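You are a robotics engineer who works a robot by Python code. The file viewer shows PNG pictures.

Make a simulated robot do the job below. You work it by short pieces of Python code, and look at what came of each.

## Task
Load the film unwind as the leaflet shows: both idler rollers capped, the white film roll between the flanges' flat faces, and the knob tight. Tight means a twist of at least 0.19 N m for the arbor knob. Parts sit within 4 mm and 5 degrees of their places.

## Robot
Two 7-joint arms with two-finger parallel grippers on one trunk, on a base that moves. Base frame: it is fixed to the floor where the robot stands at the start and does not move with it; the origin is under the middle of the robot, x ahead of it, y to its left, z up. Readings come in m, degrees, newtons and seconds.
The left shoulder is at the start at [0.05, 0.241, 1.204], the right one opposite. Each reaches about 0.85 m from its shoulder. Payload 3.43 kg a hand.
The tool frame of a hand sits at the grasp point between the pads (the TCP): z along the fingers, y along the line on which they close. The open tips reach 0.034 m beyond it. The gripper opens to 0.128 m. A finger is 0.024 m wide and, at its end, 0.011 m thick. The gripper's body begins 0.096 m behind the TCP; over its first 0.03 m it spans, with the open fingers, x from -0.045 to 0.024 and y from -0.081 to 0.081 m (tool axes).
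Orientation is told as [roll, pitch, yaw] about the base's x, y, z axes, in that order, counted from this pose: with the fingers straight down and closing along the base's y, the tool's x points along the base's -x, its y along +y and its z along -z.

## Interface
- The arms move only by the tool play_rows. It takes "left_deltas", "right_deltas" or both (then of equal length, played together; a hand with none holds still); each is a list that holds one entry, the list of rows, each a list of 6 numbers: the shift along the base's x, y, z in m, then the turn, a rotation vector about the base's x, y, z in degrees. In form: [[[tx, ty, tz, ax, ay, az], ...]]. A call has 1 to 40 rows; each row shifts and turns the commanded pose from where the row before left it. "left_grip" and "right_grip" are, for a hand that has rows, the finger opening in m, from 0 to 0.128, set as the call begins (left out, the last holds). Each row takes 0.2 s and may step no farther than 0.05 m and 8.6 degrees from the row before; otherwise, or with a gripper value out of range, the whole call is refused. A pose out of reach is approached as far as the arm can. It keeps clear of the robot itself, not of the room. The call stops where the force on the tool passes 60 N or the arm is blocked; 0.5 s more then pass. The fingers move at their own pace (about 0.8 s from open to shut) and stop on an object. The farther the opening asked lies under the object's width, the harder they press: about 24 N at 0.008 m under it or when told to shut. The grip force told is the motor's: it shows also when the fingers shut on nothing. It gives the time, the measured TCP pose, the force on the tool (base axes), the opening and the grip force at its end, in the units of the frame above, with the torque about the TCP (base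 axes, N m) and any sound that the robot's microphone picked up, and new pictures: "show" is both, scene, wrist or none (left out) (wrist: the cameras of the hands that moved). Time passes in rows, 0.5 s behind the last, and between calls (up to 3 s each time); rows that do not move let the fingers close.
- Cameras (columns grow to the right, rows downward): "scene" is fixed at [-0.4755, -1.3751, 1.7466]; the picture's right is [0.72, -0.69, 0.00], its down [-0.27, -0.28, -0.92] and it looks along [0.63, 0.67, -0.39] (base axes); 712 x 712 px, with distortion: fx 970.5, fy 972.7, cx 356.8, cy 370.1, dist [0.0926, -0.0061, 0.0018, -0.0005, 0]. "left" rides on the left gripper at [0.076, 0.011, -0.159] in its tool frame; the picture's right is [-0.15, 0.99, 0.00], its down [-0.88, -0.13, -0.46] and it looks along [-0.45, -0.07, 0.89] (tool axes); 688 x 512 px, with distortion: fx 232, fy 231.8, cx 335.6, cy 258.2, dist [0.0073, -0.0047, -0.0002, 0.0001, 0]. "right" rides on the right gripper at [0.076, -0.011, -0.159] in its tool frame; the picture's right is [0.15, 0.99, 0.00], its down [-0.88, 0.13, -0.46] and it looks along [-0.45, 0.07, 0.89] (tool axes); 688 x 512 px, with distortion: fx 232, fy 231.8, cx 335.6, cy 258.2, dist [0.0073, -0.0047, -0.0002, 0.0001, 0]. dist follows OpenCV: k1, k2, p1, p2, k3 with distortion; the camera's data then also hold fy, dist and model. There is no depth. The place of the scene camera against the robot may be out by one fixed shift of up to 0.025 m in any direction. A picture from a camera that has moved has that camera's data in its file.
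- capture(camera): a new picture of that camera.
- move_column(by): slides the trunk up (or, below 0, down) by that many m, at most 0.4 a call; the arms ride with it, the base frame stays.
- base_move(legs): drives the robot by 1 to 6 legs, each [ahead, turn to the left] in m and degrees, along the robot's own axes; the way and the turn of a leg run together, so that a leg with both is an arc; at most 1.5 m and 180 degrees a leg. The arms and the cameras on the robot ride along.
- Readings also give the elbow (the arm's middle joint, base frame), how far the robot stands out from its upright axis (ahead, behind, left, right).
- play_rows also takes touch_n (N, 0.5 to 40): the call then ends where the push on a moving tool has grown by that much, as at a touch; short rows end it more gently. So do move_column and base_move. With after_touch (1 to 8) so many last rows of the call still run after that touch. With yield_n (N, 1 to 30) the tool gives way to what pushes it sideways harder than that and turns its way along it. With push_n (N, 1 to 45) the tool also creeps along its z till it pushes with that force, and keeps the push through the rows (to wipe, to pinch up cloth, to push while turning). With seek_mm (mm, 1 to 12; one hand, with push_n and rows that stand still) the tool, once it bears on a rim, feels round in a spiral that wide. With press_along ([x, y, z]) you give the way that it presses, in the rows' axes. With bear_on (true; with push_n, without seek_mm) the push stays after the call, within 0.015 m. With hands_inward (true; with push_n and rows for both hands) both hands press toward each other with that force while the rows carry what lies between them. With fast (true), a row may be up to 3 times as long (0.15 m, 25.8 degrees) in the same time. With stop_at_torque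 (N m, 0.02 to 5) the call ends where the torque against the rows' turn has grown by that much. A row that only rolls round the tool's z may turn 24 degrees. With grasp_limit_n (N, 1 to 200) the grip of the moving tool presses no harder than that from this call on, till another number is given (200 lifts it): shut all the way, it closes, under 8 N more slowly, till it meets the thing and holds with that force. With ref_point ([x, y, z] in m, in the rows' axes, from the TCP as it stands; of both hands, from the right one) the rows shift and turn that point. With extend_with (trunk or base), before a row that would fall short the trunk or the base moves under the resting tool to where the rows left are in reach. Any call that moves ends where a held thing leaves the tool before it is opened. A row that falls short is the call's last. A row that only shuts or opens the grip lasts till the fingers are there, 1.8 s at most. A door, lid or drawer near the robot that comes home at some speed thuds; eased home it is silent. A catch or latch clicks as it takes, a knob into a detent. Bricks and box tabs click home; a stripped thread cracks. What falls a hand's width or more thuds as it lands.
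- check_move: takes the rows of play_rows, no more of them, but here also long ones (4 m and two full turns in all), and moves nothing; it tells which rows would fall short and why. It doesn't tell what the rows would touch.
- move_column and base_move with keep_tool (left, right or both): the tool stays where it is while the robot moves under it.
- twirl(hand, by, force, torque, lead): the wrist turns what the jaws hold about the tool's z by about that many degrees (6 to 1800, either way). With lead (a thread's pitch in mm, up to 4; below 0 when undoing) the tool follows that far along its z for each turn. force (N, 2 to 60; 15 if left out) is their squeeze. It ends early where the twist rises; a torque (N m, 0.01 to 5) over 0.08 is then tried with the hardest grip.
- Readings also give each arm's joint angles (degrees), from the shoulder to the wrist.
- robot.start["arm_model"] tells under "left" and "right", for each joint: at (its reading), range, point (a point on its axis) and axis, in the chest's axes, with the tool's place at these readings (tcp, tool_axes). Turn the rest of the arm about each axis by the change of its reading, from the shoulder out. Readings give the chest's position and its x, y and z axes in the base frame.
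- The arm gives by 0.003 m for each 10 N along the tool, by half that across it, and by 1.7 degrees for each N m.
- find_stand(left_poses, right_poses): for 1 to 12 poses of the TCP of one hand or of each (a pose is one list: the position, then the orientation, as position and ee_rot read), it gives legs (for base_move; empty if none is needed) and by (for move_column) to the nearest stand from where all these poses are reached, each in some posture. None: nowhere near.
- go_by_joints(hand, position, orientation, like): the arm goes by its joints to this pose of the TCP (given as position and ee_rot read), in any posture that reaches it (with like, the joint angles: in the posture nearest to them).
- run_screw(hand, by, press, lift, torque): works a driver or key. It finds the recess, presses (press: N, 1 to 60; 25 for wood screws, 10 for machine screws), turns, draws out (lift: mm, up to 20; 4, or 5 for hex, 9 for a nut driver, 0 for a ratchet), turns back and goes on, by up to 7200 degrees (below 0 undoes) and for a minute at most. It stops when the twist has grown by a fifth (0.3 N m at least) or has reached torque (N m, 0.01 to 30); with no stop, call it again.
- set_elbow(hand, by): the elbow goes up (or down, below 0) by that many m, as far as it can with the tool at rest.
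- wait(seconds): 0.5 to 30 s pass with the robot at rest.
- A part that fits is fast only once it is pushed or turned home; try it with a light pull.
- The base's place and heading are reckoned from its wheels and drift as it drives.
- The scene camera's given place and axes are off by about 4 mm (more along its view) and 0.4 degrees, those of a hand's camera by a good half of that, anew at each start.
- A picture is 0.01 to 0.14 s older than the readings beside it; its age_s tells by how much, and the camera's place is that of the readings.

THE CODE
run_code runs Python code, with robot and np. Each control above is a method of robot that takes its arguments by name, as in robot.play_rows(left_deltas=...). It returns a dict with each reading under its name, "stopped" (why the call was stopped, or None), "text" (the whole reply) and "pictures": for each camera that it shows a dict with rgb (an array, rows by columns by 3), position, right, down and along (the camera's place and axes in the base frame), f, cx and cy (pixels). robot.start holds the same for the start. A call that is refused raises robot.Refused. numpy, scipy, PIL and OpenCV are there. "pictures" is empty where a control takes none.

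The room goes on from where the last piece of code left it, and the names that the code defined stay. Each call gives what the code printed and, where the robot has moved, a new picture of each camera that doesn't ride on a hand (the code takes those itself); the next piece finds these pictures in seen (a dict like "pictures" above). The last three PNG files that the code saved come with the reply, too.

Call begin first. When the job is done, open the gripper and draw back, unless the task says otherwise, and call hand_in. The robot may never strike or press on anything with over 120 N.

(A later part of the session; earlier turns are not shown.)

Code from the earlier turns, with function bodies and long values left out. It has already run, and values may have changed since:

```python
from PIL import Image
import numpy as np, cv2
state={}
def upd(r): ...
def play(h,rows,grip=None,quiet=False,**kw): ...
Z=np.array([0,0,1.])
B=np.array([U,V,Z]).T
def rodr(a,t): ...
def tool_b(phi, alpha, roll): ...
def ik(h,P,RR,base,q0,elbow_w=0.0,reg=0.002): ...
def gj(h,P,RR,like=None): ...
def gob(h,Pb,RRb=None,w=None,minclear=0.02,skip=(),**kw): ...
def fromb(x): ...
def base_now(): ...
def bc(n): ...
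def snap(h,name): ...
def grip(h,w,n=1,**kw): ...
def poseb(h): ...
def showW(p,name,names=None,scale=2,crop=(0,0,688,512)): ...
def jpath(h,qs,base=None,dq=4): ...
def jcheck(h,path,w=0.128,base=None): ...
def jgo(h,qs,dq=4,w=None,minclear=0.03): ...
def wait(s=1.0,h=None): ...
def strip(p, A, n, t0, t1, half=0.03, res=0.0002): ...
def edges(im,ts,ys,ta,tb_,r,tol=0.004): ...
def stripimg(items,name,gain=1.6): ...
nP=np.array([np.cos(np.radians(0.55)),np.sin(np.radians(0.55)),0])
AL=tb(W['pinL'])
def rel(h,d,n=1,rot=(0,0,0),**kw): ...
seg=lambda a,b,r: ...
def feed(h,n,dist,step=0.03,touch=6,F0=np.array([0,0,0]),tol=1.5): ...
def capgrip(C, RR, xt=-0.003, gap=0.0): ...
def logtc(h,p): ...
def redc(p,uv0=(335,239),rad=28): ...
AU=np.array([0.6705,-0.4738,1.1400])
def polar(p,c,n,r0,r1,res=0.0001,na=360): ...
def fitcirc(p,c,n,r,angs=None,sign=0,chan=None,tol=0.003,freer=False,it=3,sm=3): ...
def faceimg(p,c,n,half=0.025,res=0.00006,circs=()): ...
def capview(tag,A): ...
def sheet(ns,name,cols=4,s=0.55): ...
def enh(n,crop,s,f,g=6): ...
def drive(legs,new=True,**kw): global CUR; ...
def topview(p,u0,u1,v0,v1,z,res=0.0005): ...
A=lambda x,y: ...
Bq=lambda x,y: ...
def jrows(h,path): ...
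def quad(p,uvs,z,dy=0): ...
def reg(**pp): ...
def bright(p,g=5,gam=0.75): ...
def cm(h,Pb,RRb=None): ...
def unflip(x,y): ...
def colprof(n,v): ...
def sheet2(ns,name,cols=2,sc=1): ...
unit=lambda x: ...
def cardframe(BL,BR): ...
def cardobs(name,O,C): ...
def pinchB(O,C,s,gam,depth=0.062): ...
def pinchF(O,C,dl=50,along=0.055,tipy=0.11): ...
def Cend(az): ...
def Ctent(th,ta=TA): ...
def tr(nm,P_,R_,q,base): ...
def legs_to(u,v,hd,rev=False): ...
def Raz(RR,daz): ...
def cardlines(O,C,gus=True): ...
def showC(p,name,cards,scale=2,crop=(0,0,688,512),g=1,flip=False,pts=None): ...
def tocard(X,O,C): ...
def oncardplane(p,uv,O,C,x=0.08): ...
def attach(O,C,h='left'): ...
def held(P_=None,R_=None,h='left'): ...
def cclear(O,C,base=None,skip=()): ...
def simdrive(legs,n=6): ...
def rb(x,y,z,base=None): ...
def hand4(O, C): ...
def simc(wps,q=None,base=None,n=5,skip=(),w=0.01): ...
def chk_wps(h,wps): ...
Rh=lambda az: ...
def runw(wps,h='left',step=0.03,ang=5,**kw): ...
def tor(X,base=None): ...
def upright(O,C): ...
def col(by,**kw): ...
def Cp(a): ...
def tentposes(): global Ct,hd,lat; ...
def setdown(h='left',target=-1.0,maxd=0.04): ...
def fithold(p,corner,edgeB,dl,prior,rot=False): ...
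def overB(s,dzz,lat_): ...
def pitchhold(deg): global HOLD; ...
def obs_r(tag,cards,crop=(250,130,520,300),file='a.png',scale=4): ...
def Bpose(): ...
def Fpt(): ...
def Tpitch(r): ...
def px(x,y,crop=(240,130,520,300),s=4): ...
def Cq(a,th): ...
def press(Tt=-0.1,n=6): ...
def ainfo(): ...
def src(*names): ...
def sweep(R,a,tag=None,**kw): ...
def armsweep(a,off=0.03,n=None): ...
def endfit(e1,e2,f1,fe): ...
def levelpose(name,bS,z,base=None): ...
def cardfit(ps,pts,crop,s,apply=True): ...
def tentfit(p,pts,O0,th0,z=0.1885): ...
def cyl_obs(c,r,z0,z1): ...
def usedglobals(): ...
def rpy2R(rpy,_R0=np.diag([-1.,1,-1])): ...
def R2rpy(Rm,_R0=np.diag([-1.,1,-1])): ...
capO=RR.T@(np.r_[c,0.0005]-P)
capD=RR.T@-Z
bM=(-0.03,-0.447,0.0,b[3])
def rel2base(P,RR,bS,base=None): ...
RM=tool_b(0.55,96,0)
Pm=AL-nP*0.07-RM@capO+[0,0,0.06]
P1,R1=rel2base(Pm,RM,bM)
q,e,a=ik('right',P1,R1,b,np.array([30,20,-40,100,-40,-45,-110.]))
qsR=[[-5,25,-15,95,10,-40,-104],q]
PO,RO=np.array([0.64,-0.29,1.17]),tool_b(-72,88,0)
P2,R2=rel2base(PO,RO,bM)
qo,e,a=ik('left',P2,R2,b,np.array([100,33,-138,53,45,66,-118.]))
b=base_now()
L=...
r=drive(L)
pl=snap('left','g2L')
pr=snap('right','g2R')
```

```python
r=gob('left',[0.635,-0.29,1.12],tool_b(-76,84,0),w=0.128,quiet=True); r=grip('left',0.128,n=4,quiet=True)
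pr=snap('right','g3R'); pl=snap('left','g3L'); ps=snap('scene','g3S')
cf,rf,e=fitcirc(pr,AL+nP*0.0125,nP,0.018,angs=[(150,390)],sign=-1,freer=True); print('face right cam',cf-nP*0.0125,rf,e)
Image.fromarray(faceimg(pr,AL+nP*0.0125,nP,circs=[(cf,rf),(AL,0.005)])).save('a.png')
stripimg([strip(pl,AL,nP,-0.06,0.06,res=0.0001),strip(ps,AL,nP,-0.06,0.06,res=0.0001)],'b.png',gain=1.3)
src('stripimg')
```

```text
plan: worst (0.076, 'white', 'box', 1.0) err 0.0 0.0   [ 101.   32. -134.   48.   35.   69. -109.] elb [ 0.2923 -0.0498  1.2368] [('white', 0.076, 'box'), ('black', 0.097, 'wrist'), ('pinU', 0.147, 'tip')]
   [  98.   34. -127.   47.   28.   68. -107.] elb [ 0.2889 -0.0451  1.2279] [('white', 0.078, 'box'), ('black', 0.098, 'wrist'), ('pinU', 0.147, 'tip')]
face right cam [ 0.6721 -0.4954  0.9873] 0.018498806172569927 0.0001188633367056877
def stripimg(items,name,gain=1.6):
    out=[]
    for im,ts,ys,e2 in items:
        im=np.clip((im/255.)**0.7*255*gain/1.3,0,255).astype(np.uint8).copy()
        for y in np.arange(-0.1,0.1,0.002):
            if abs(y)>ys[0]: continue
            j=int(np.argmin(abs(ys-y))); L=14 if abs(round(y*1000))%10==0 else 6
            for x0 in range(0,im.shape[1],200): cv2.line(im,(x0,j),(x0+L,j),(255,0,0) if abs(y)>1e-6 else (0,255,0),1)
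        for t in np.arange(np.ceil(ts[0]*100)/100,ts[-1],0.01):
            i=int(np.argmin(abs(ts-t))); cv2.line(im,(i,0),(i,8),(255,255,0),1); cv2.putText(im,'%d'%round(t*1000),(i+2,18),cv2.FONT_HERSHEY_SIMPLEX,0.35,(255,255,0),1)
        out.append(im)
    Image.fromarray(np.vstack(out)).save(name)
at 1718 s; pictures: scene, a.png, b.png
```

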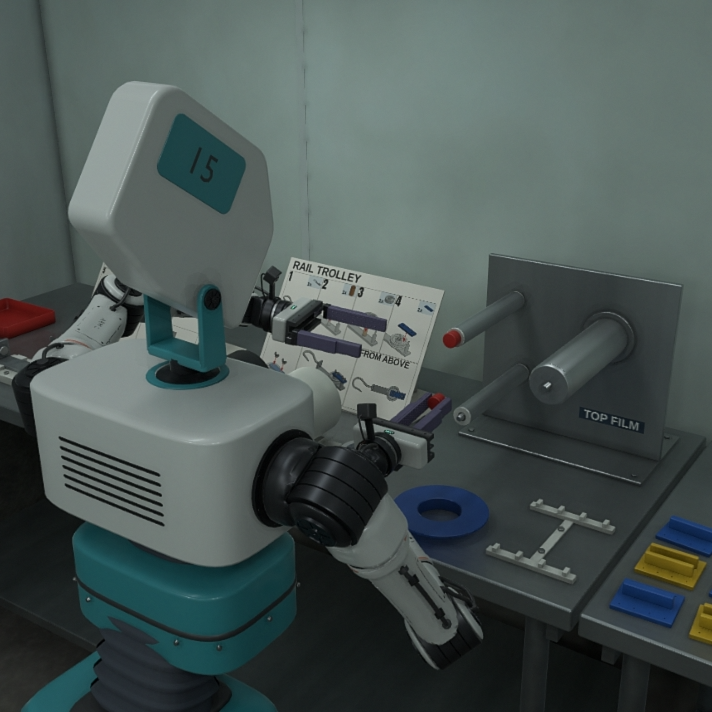

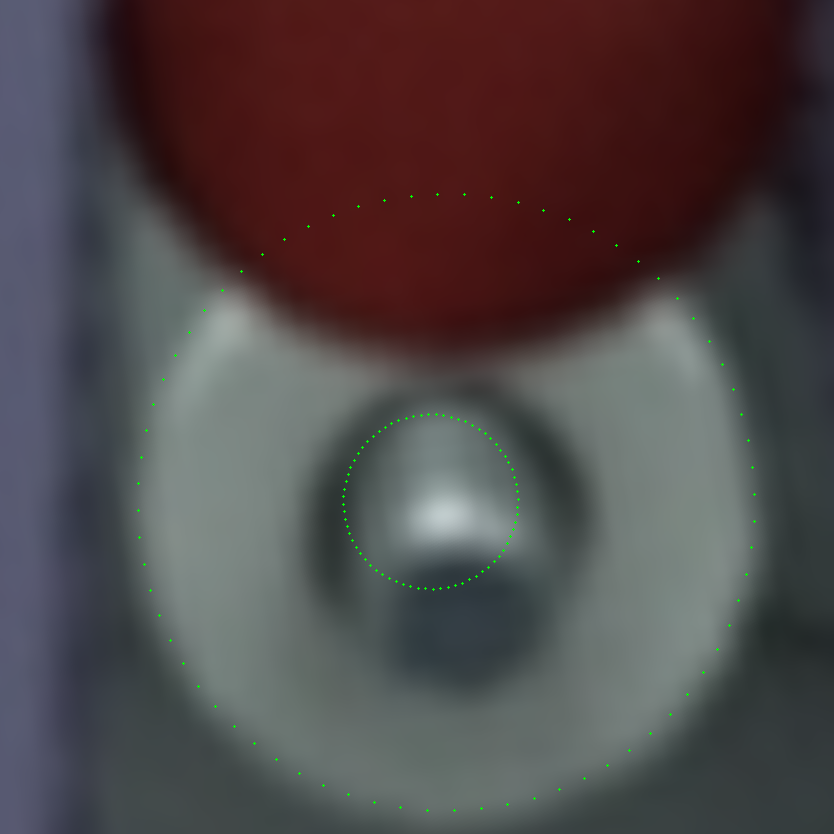

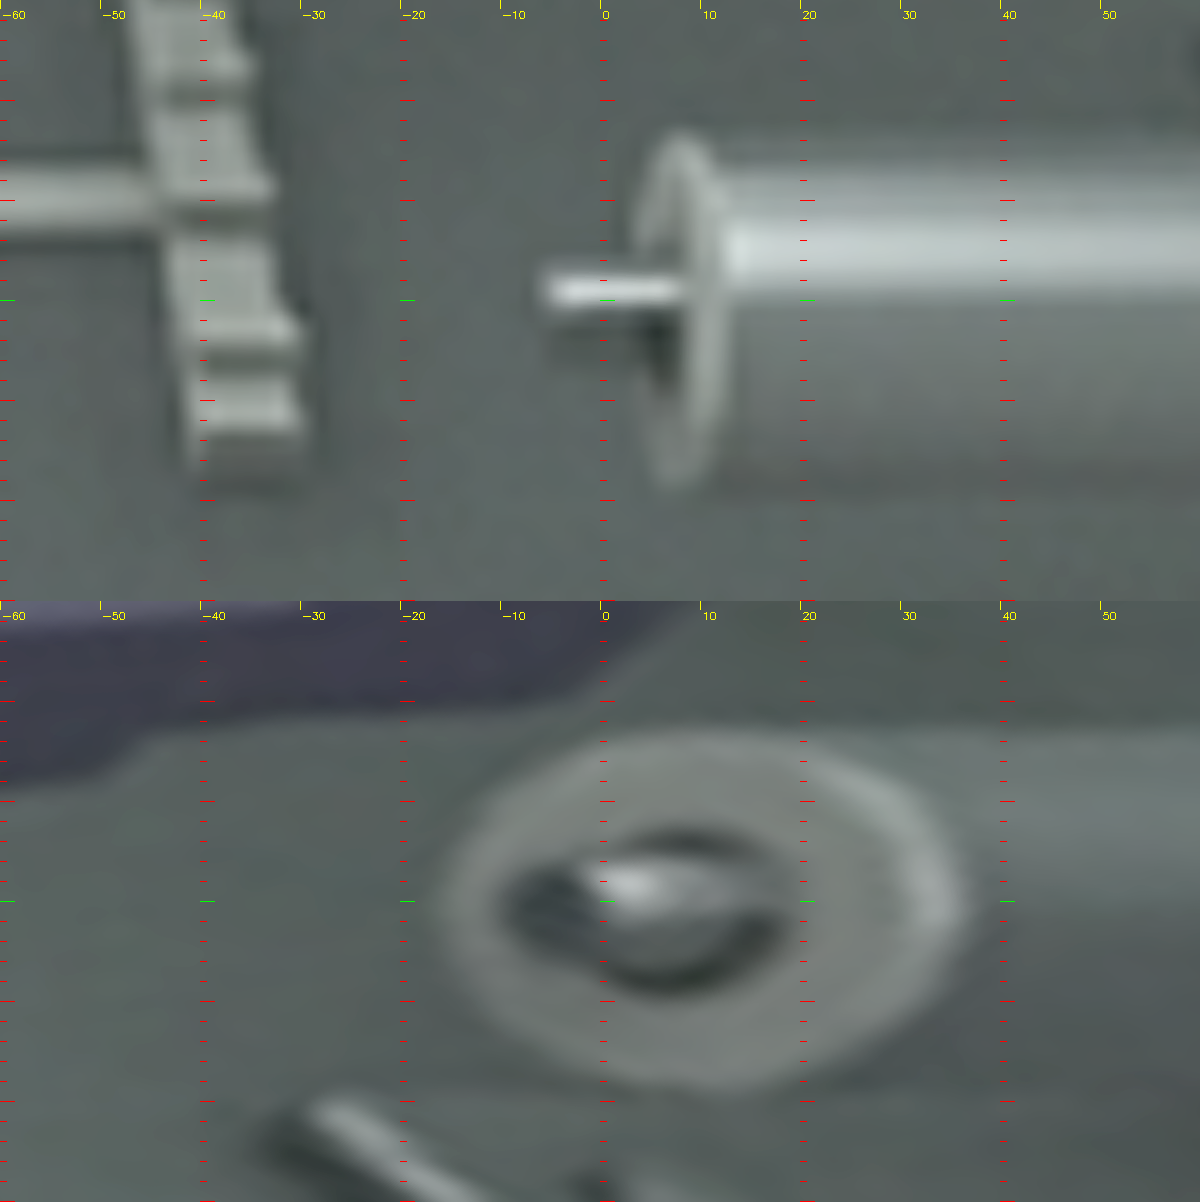

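```python
cf,rf,e=fitcirc(pr,AL+nP*0.0078+[0,-0.0016,-0.0027],nP,0.0182,angs=[(150,390)],sign=-1,freer=True); AL2=cf-nP*0.0125; print(AL2,rf)
# tool attitude that lays the cap's axis along the pin
def align_axis(RR,d_tool,n):
    v=RR@d_tool; ax=np.cross(v,n); s_=np.linalg.norm(ax); return rodr(ax/s_,np.arctan2(s_,v@n))@RR if s_>1e-9 else RR
RM=align_axis(tool_b(0.55,96,0),capD,nP)
r=gob('right',AL2-nP*0.05-RM@capO+[0,0,0.02],RM,quiet=True,step=0.01,skip=('pinL',),minclear=0.015)
r=gob('right',AL2-nP*0.02-RM@capO,RM,quiet=True,step=0.008,skip=('pinL',),minclear=0.015)
r=wait(0.5,'right'); capview('h1',AL2); print(redc(bc('rh1')))
```

```text
[ 0.6674 -0.4952  0.9886] 0.018301962479396975
plan: worst (0.058, 'flR', 'box', 1.0) err 0.0 0.0   [ 29.  13. -56.  96. -59. -57. -99.] elb [ 0.1788 -0.7392  0.9379] [('flR', 0.058, 'box'), ('table', 0.084, 'box'), ('knob', 0.106, 'body')]
   [ 28.  13. -56.  96. -59. -57. -99.] elb [ 0.1778 -0.7392  0.9373] [('flR', 0.058, 'box'), ('table', 0.083, 'box'), ('knob', 0.105, 'body')]
plan: worst (0.038, 'flR', 'box', 1.0) err 0.0 0.0   [ 31.  11. -56.  87. -61. -53. -93.] elb [ 0.1909 -0.7286  0.9434] [('flR', 0.038, 'box'), ('table', 0.054, 'wrist'), ('knob', 0.089, 'body')]
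   [ 31.  11. -56.  88. -61. -54. -94.] elb [ 0.1902 -0.7286  0.943 ] [('flR', 0.041, 'box'), ('table', 0.058, 'wrist'), ('knob', 0.091, 'body')]
right P [ 0.6104 -0.4927  0.9841] F [ 0.03  0.13 -0.29] T [ 0.01  -0.002 -0.04 ] w 0.0274 gf 11.7 
cap closed end [ 0.6278 -0.4938  0.9885] 0.0146 off axis [-0.   1.8 -0.1] along -39.5
(336.32, 239.32, 1008)
at 1721 s; pictures: scene, a.png, b.png
```

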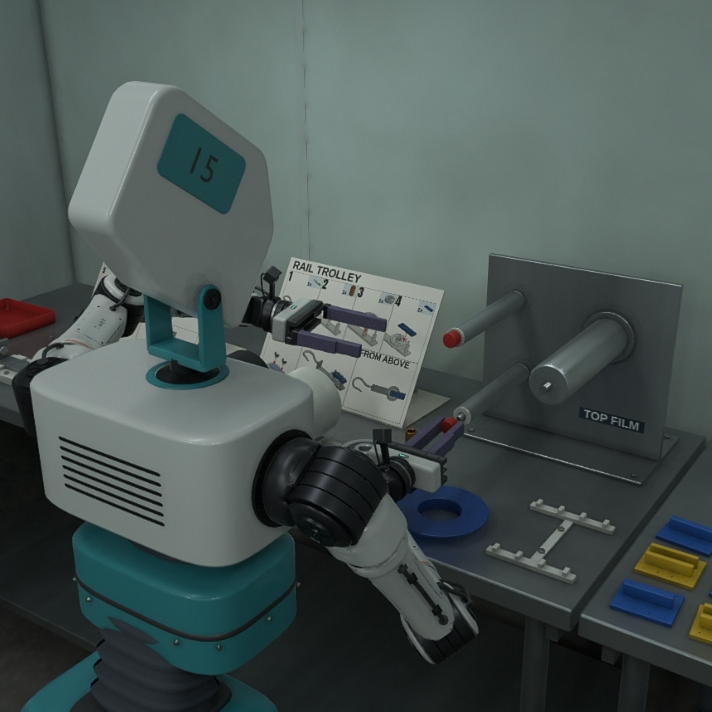

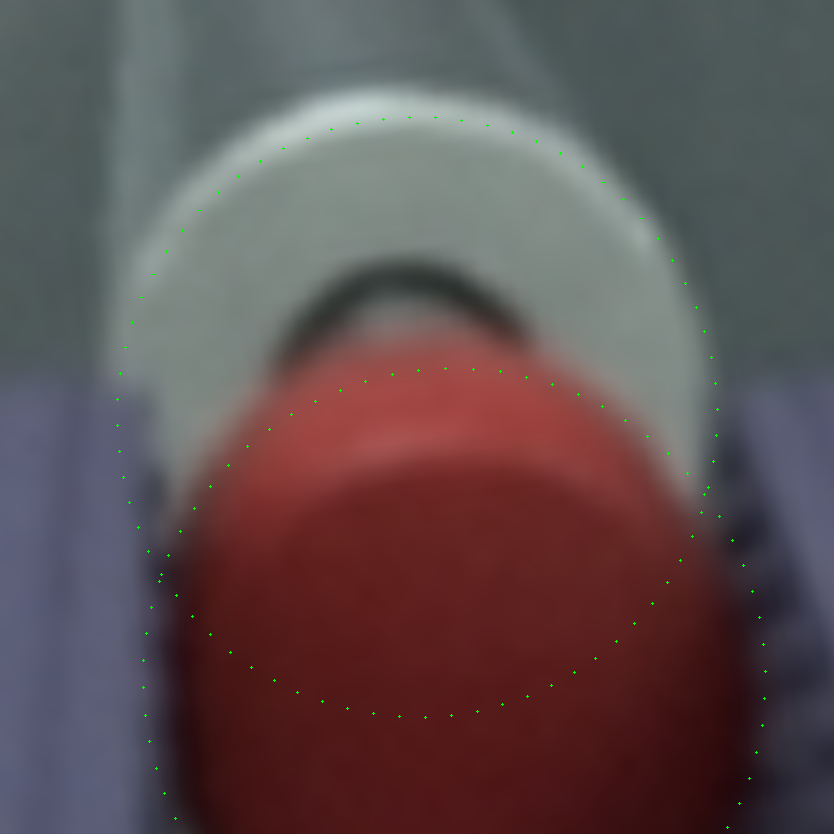

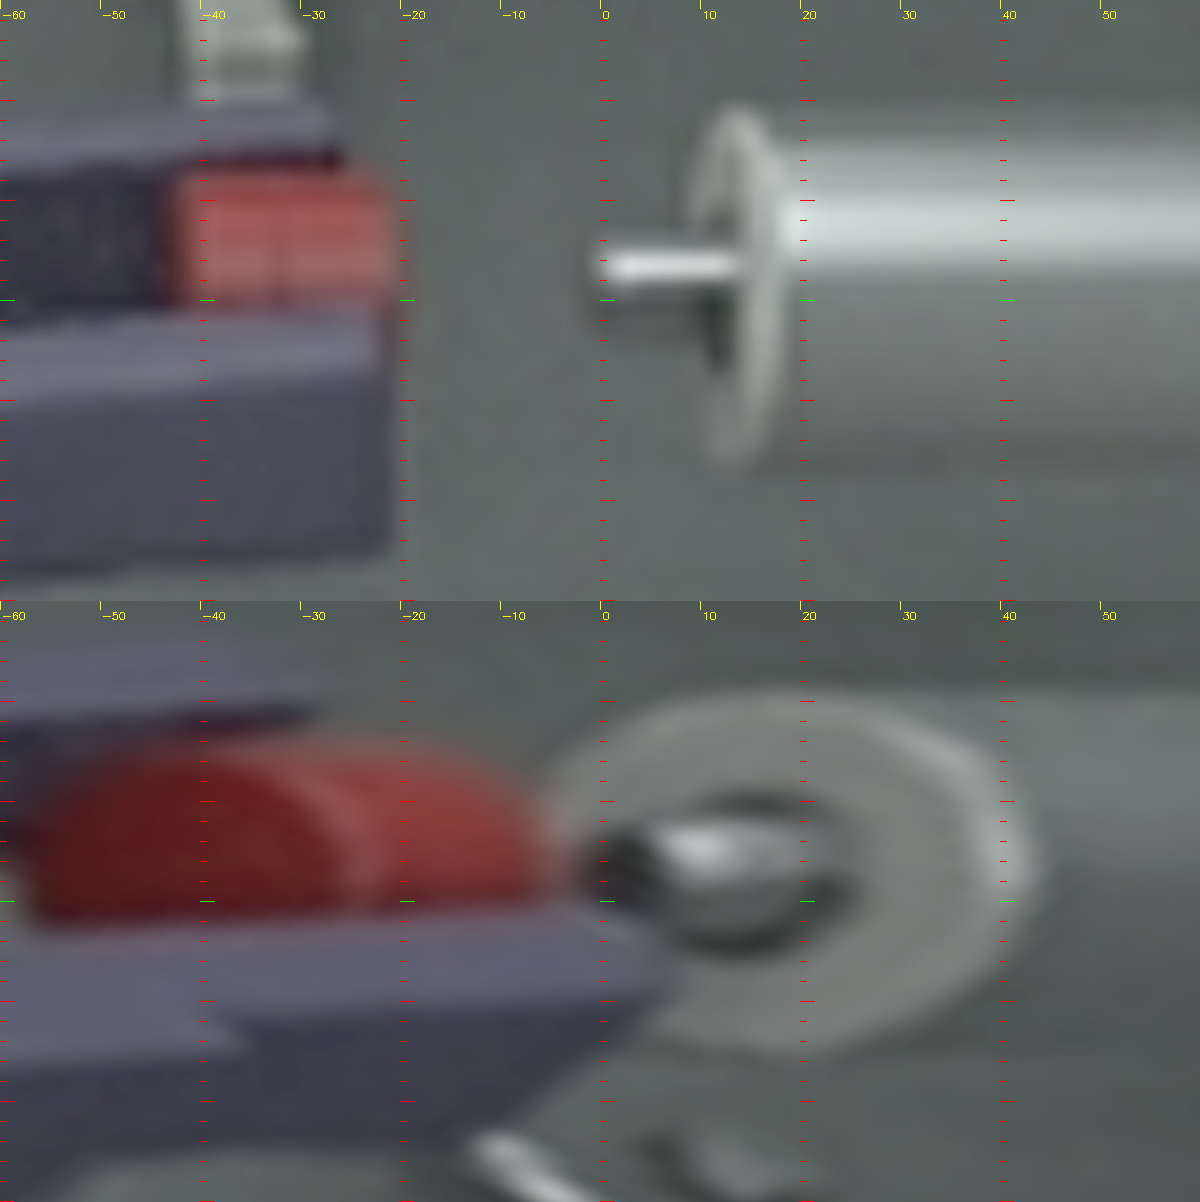

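```python
AL2=AL2+[0,0.0007,0.0015]
r=rel('right',nP*0.016+[0,-0.0011,0.0016],8); r=wait(0.5,'right'); capview('h2',AL2)
```

```text
right P [ 0.6277 -0.493   0.9855] F [ 0.1 -0.9  0.5] T [-0.01 -0.02 -0.04] w 0.0274  
right P [ 0.6277 -0.4931  0.9854] F [ 0.08  0.01 -0.32] T [ 0.014  0.018 -0.02 ] w 0.0274 gf 11.9 
cap closed end [ 0.6451 -0.4947  0.9909] 0.0146 off axis [-0.   0.   0.9] along -22.3
at 1723 s; pictures: scene, a.png, b.png
```

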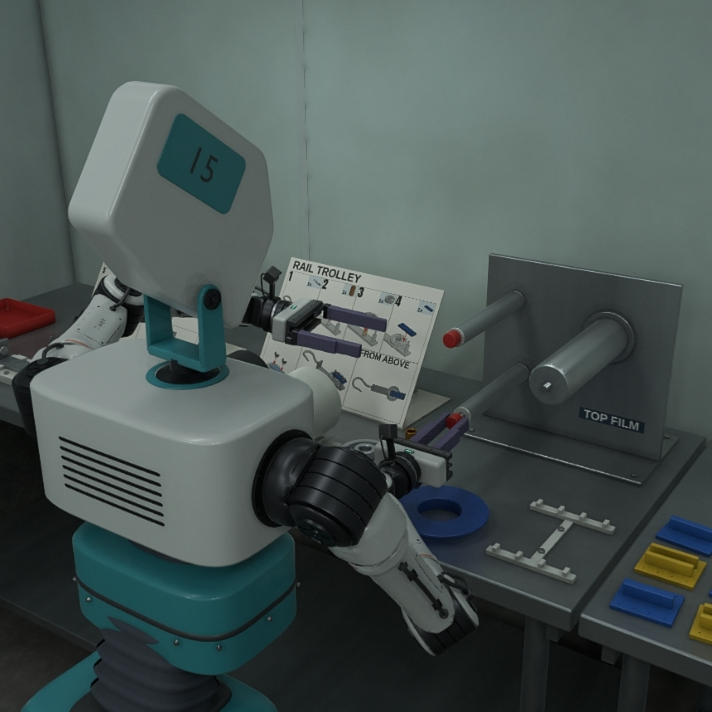

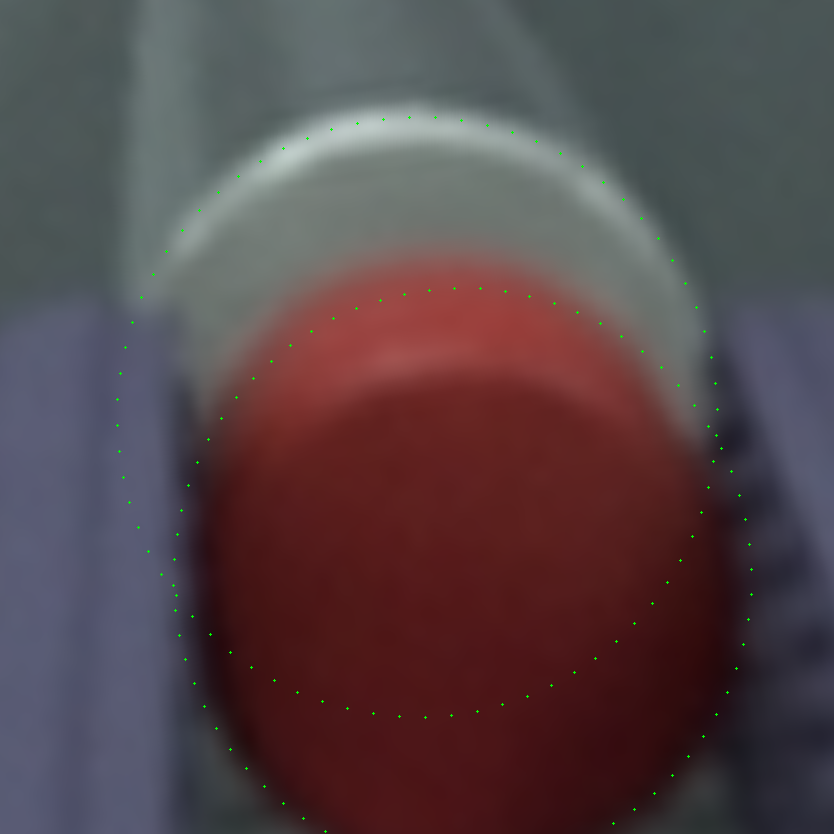

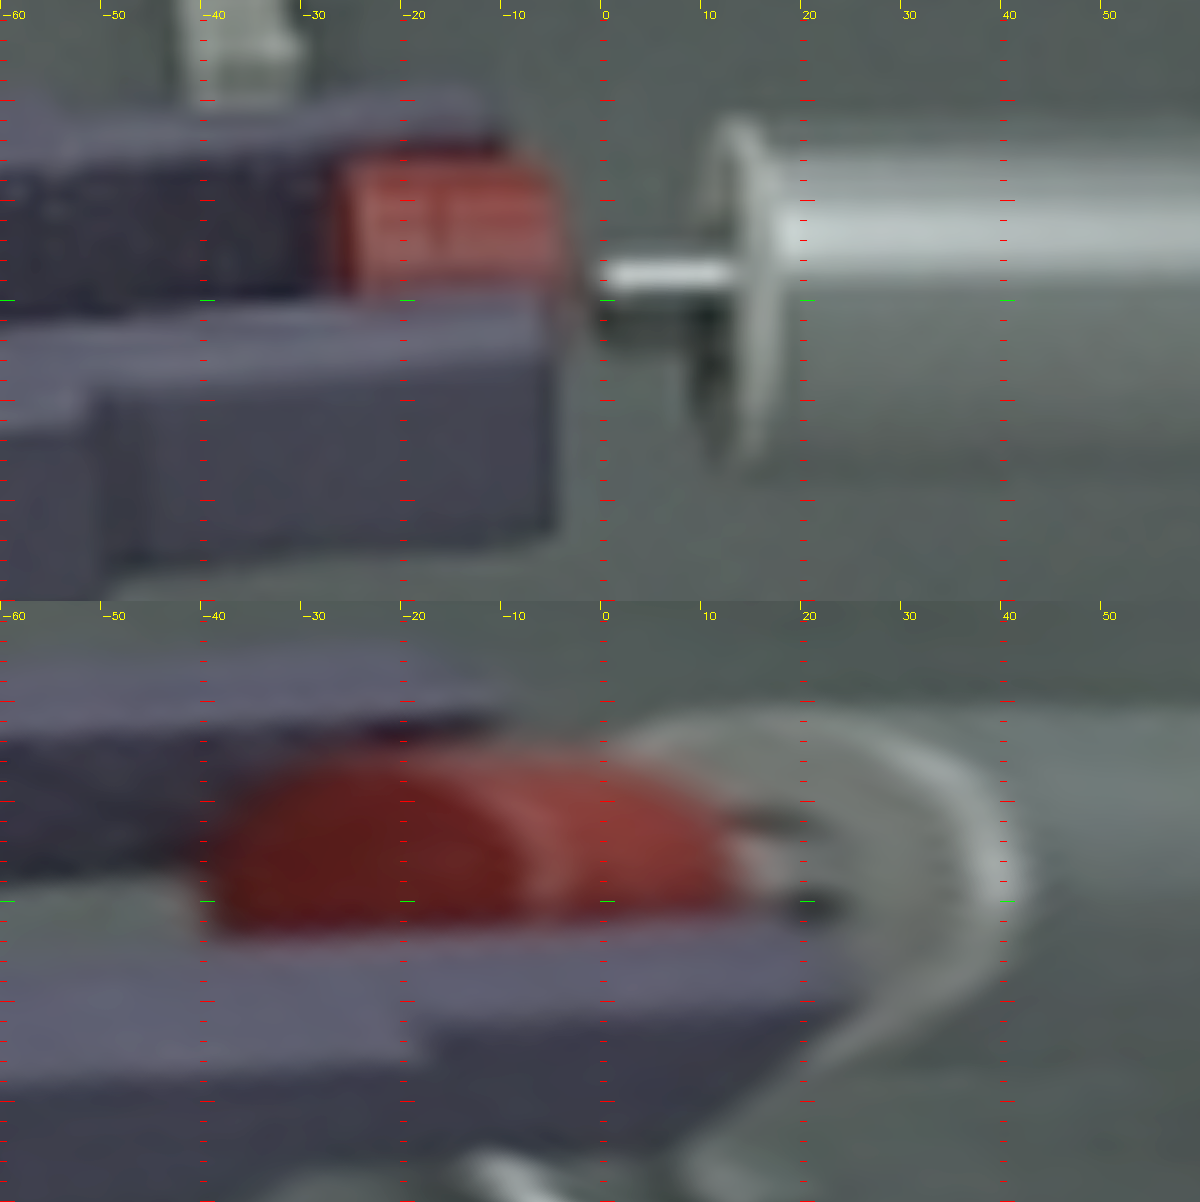

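```python
P0_=poseb('right')[0]
def pushsteps(h,n,d,k,fmax):
    for i in range(k):
        r=play(h,[[*map(float,B@(n*d/2)),0,0,0]]*2,quiet=True); hd_=r.get('heard',''); r=robot.wait(seconds=0.5); upd(r); F=B.T@np.array(r[h+'_mean force'])
        print(i,np.round((poseb(h)[0]-P0_)*1000,1),'F',np.round(F,1),r[h+'_gripper_width'],hd_,r.get('heard',''))
        if -F@n>fmax or hd_ or r.get('heard'): break
    return r
r=pushsteps('right',nP,0.002,8,6); capview('h3',AL2); print(redc(bc('rh3')))
```

```text
0 [ 1.1 -0.2  1.1] F [ 0.2 -0.2 -0.6] 0.0274  
1 [ 3.4 -0.4 -0.8] F [ 0.1 -0.1  0.2] 0.0274  
2 [ 5.4 -1.2  0.8] F [0.1 0.4 0.3] 0.0274  
3 [ 7.3 -0.5  0.8] F [-1.5 -0.   0.9] 0.0274  
4 [10.5  0.   2. ] F [-1.1  1.   2.1] 0.0274  
5 [12.4  0.   1.9] F [-1.5  1.7  2.3] 0.0274  
6 [13.6 -1.4  0.1] F [-1.6  1.5  2.6] 0.0274  
7 [14.4 -1.2  0.3] F [-1.5  2.1  2.4] 0.0274  
cap closed end [ 0.6595 -0.4957  0.9911] 0.0146 off axis [ 0.  -1.   1.1] along -7.9
(336.3, 239.49, 1018)
at 1733 s; pictures: scene, a.png, b.png
```

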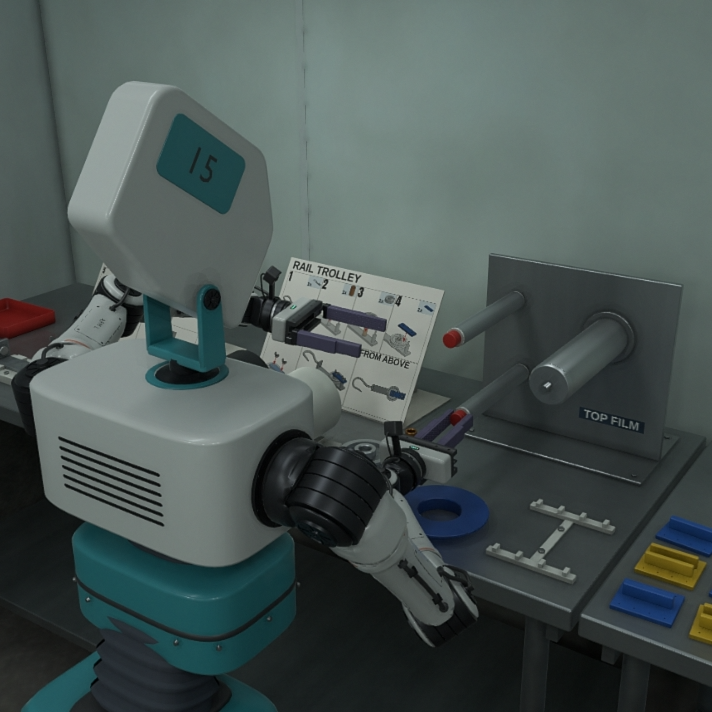

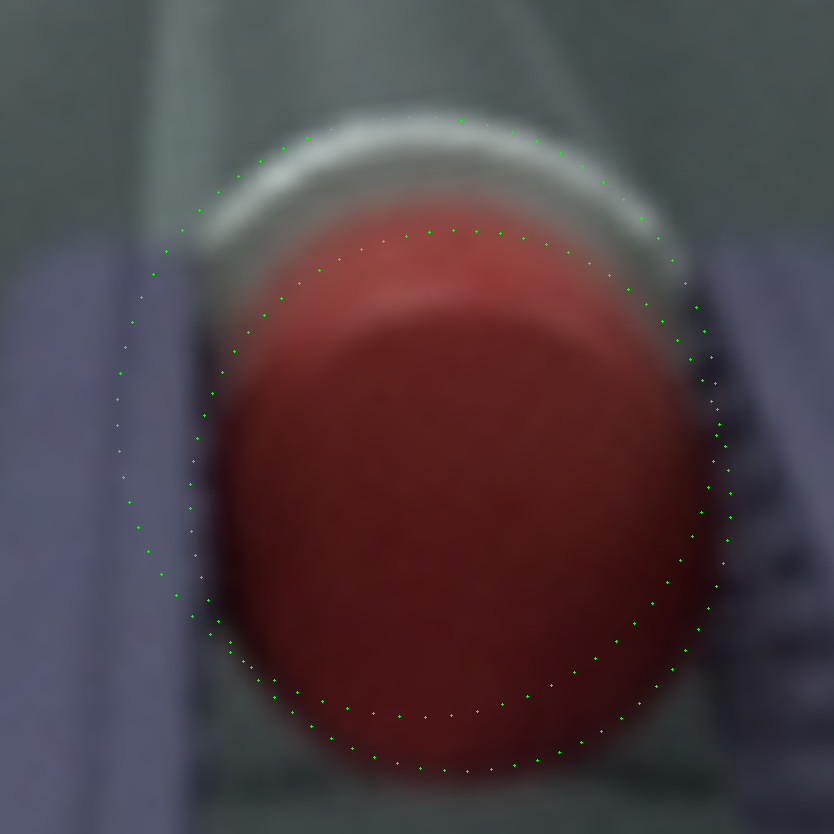

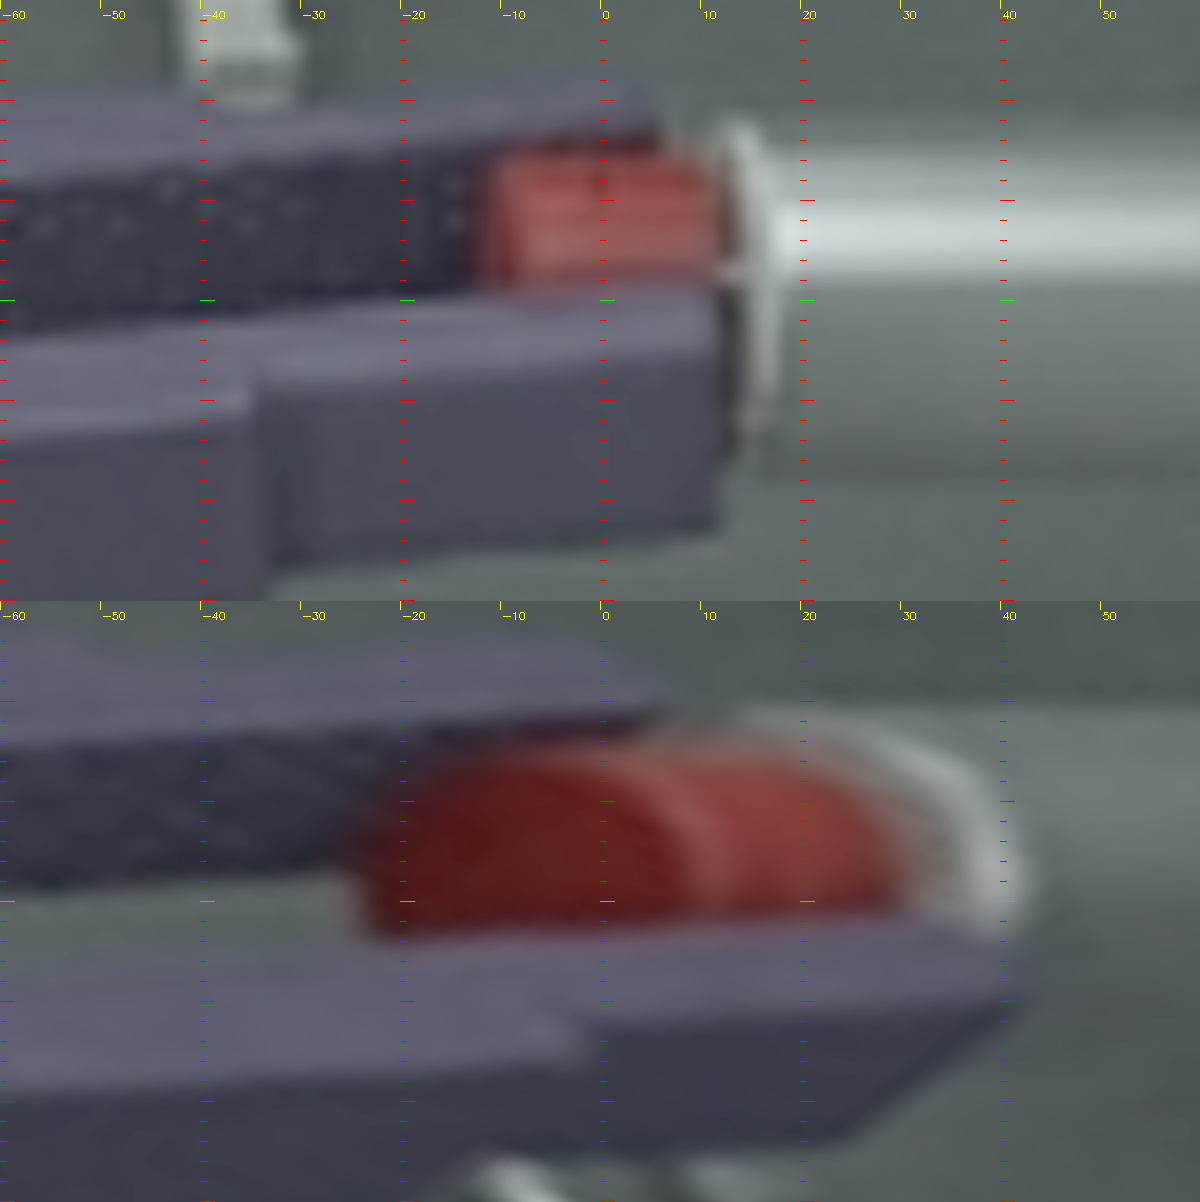

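```python
r=rel('right',[0,0.0004,0.0005],1)
r=pushsteps('right',nP,0.0012,7,15); capview('h4',AL2); print(redc(bc('rh4')))
```

```text
right P [ 0.6434 -0.4932  0.9861] F [-2.4  1.2  2.9] T [-0.01 -0.07  0.08] w 0.0274  
0 [16.3  0.2  0.8] F [-0.9 -0.1  0.7] 0.0274  
1 [16.2 -0.6  0.1] F [-3.5 -0.5  0. ] 0.0274  
2 [16.3 -0.5  0.1] F [-6.3 -0.2  0.7] 0.0274  
3 [16.4 -0.4  0.1] F [-9.4 -1.1  0.4] 0.0274  
4 [16.8 -0.5  0.1] F [-11.1  -2.    0.1] 0.0273 snap 
cap closed end [ 0.6619 -0.4944  0.9906] 0.0146 off axis [-0.   0.2  0.5] along -5.5
(336.36, 239.57, 1025)
at 1738 s; pictures: scene, a.png, b.png
```

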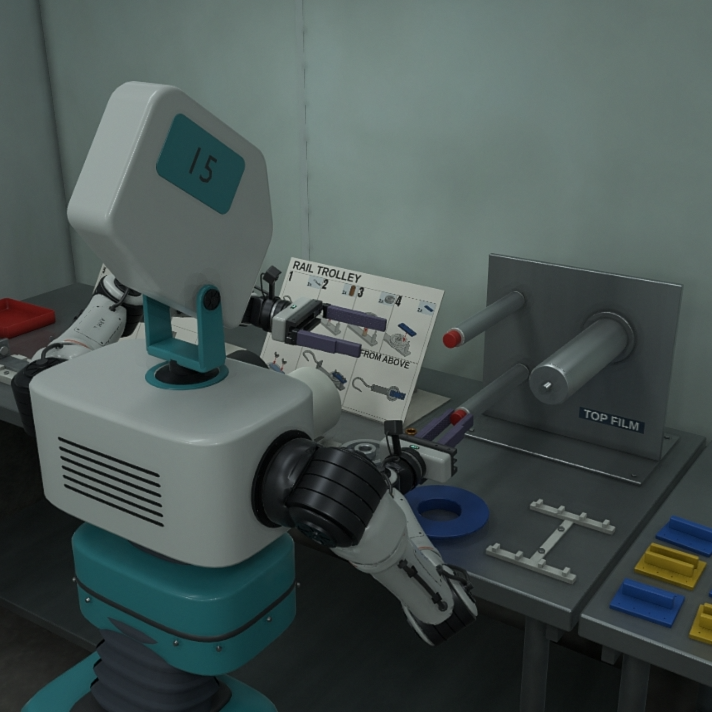

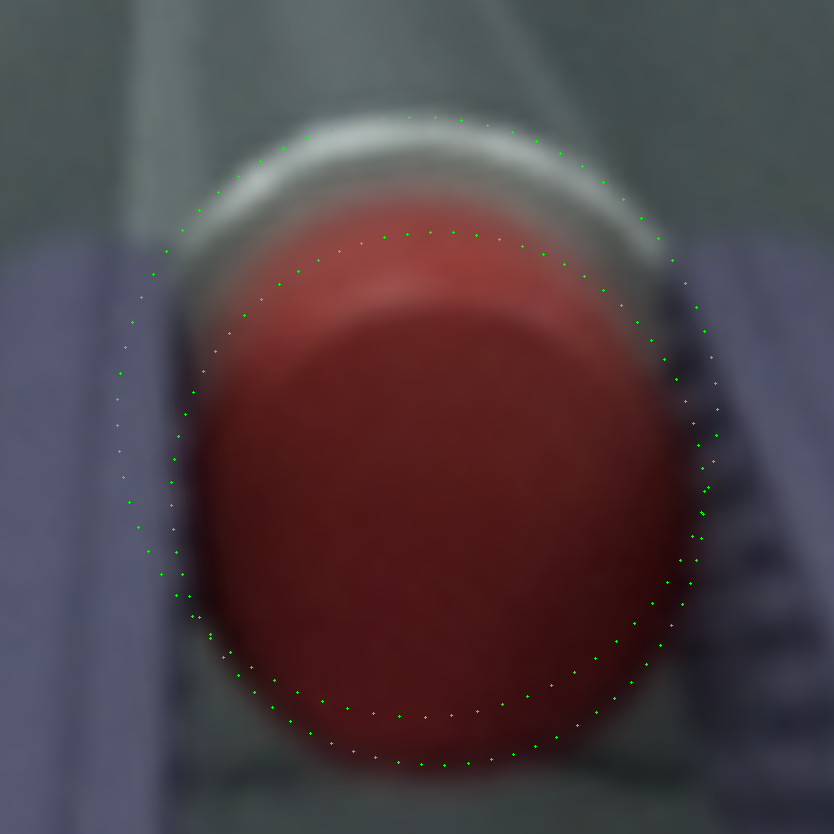

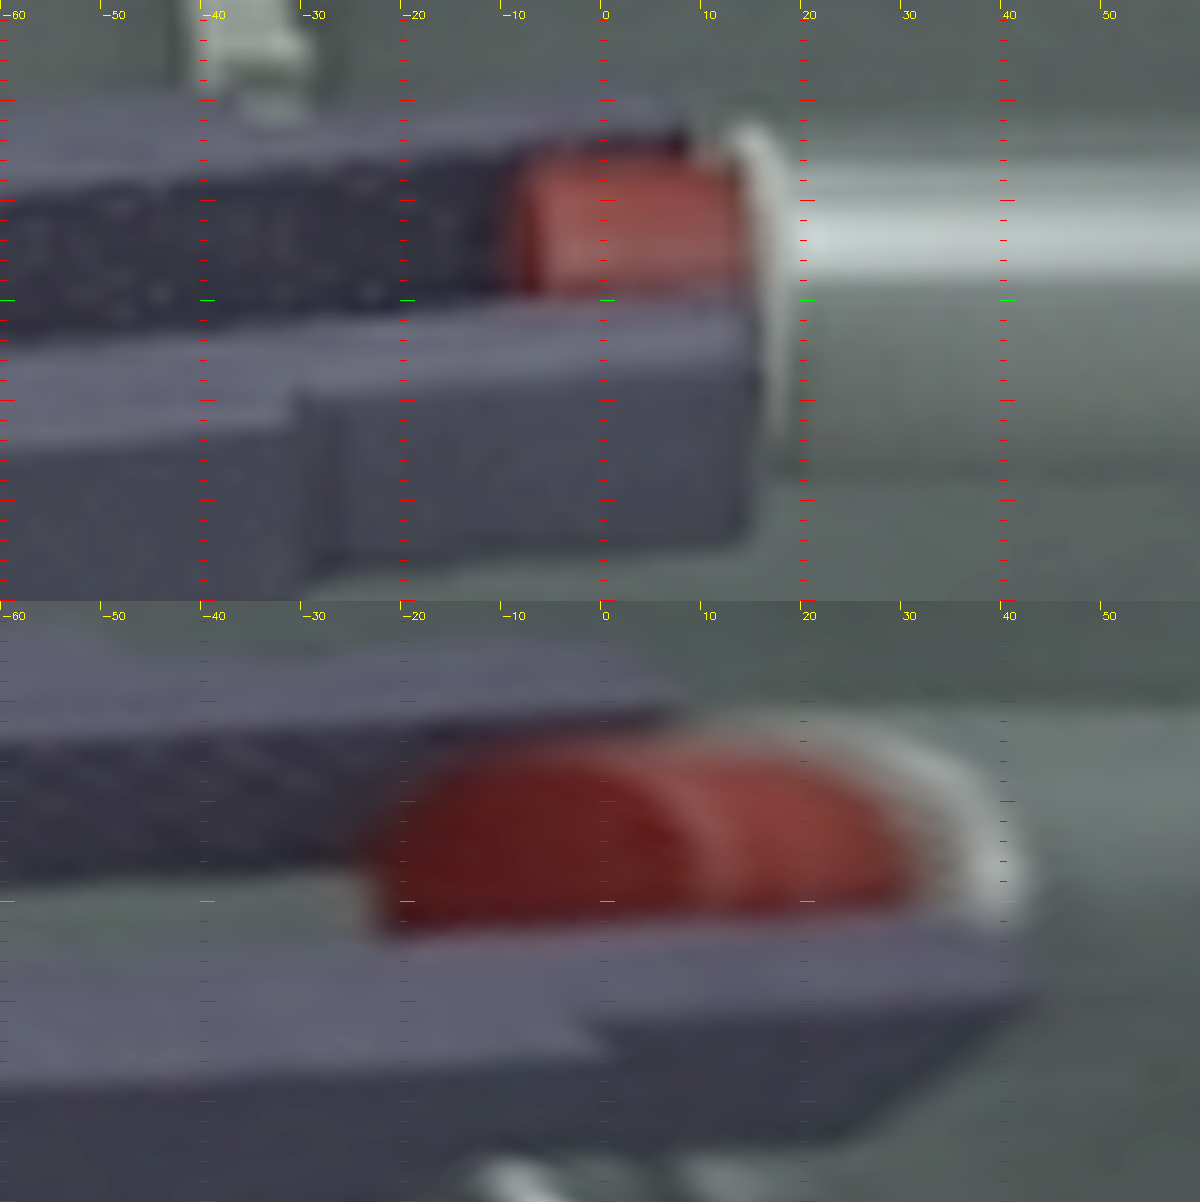

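```python
for i in range(5):
    r=play('right',[[*map(float,B@(-nP*0.0006)),0,0,0]]*2,quiet=True); r=robot.wait(seconds=0.5); upd(r); F=B.T@np.array(r['right_mean force']); print(np.round((poseb('right')[0]-P0_)*1000,1),np.round(F,1),r.get('heard',''))
    if F@nP>2.0: break
r=grip('right',0.05,n=4,quiet=True,grasp_limit_n=200)
r=rel('right',-nP*0.06+[0,0,0.0],10); r=rel('right',[-0.02,0,0.06],6)
pr=snap('right','g4R'); pl=snap('left','g4L'); ps=snap('scene','g4S')
stripimg([strip(pl,AL2,nP,-0.04,0.08,res=0.0001),strip(pl,AU+(AL2-AL),nP,-0.04,0.08,res=0.0001)],'b.png',gain=1.3)
showW(pr,'a.png',names=['stud'])
```

```text
[16.8 -0.5  0.1] [-9.8 -1.6  1.2] 
[16.7 -0.5  0.1] [-6.2 -1.1  1.8] 
[16.4 -0.5  0.2] [-3.9 -0.9  1.9] 
[15.7 -0.6  0.5] [-5.  -0.8  0.4] 
[15.7 -0.6  0.5] [-3.6 -0.7  1.7] 
right P [ 0.5824 -0.4944  0.9853] F [ 0.2 -0.2 -0.3] T [0.01 0.02 0.01] w 0.0502  
right P [ 0.5623 -0.4934  1.0465] F [ 0.2  0.2 -0.2] T [ 0.04 -0.04 -0.01] w 0.0502
at 1749 s; pictures: scene, b.png, a.png
```

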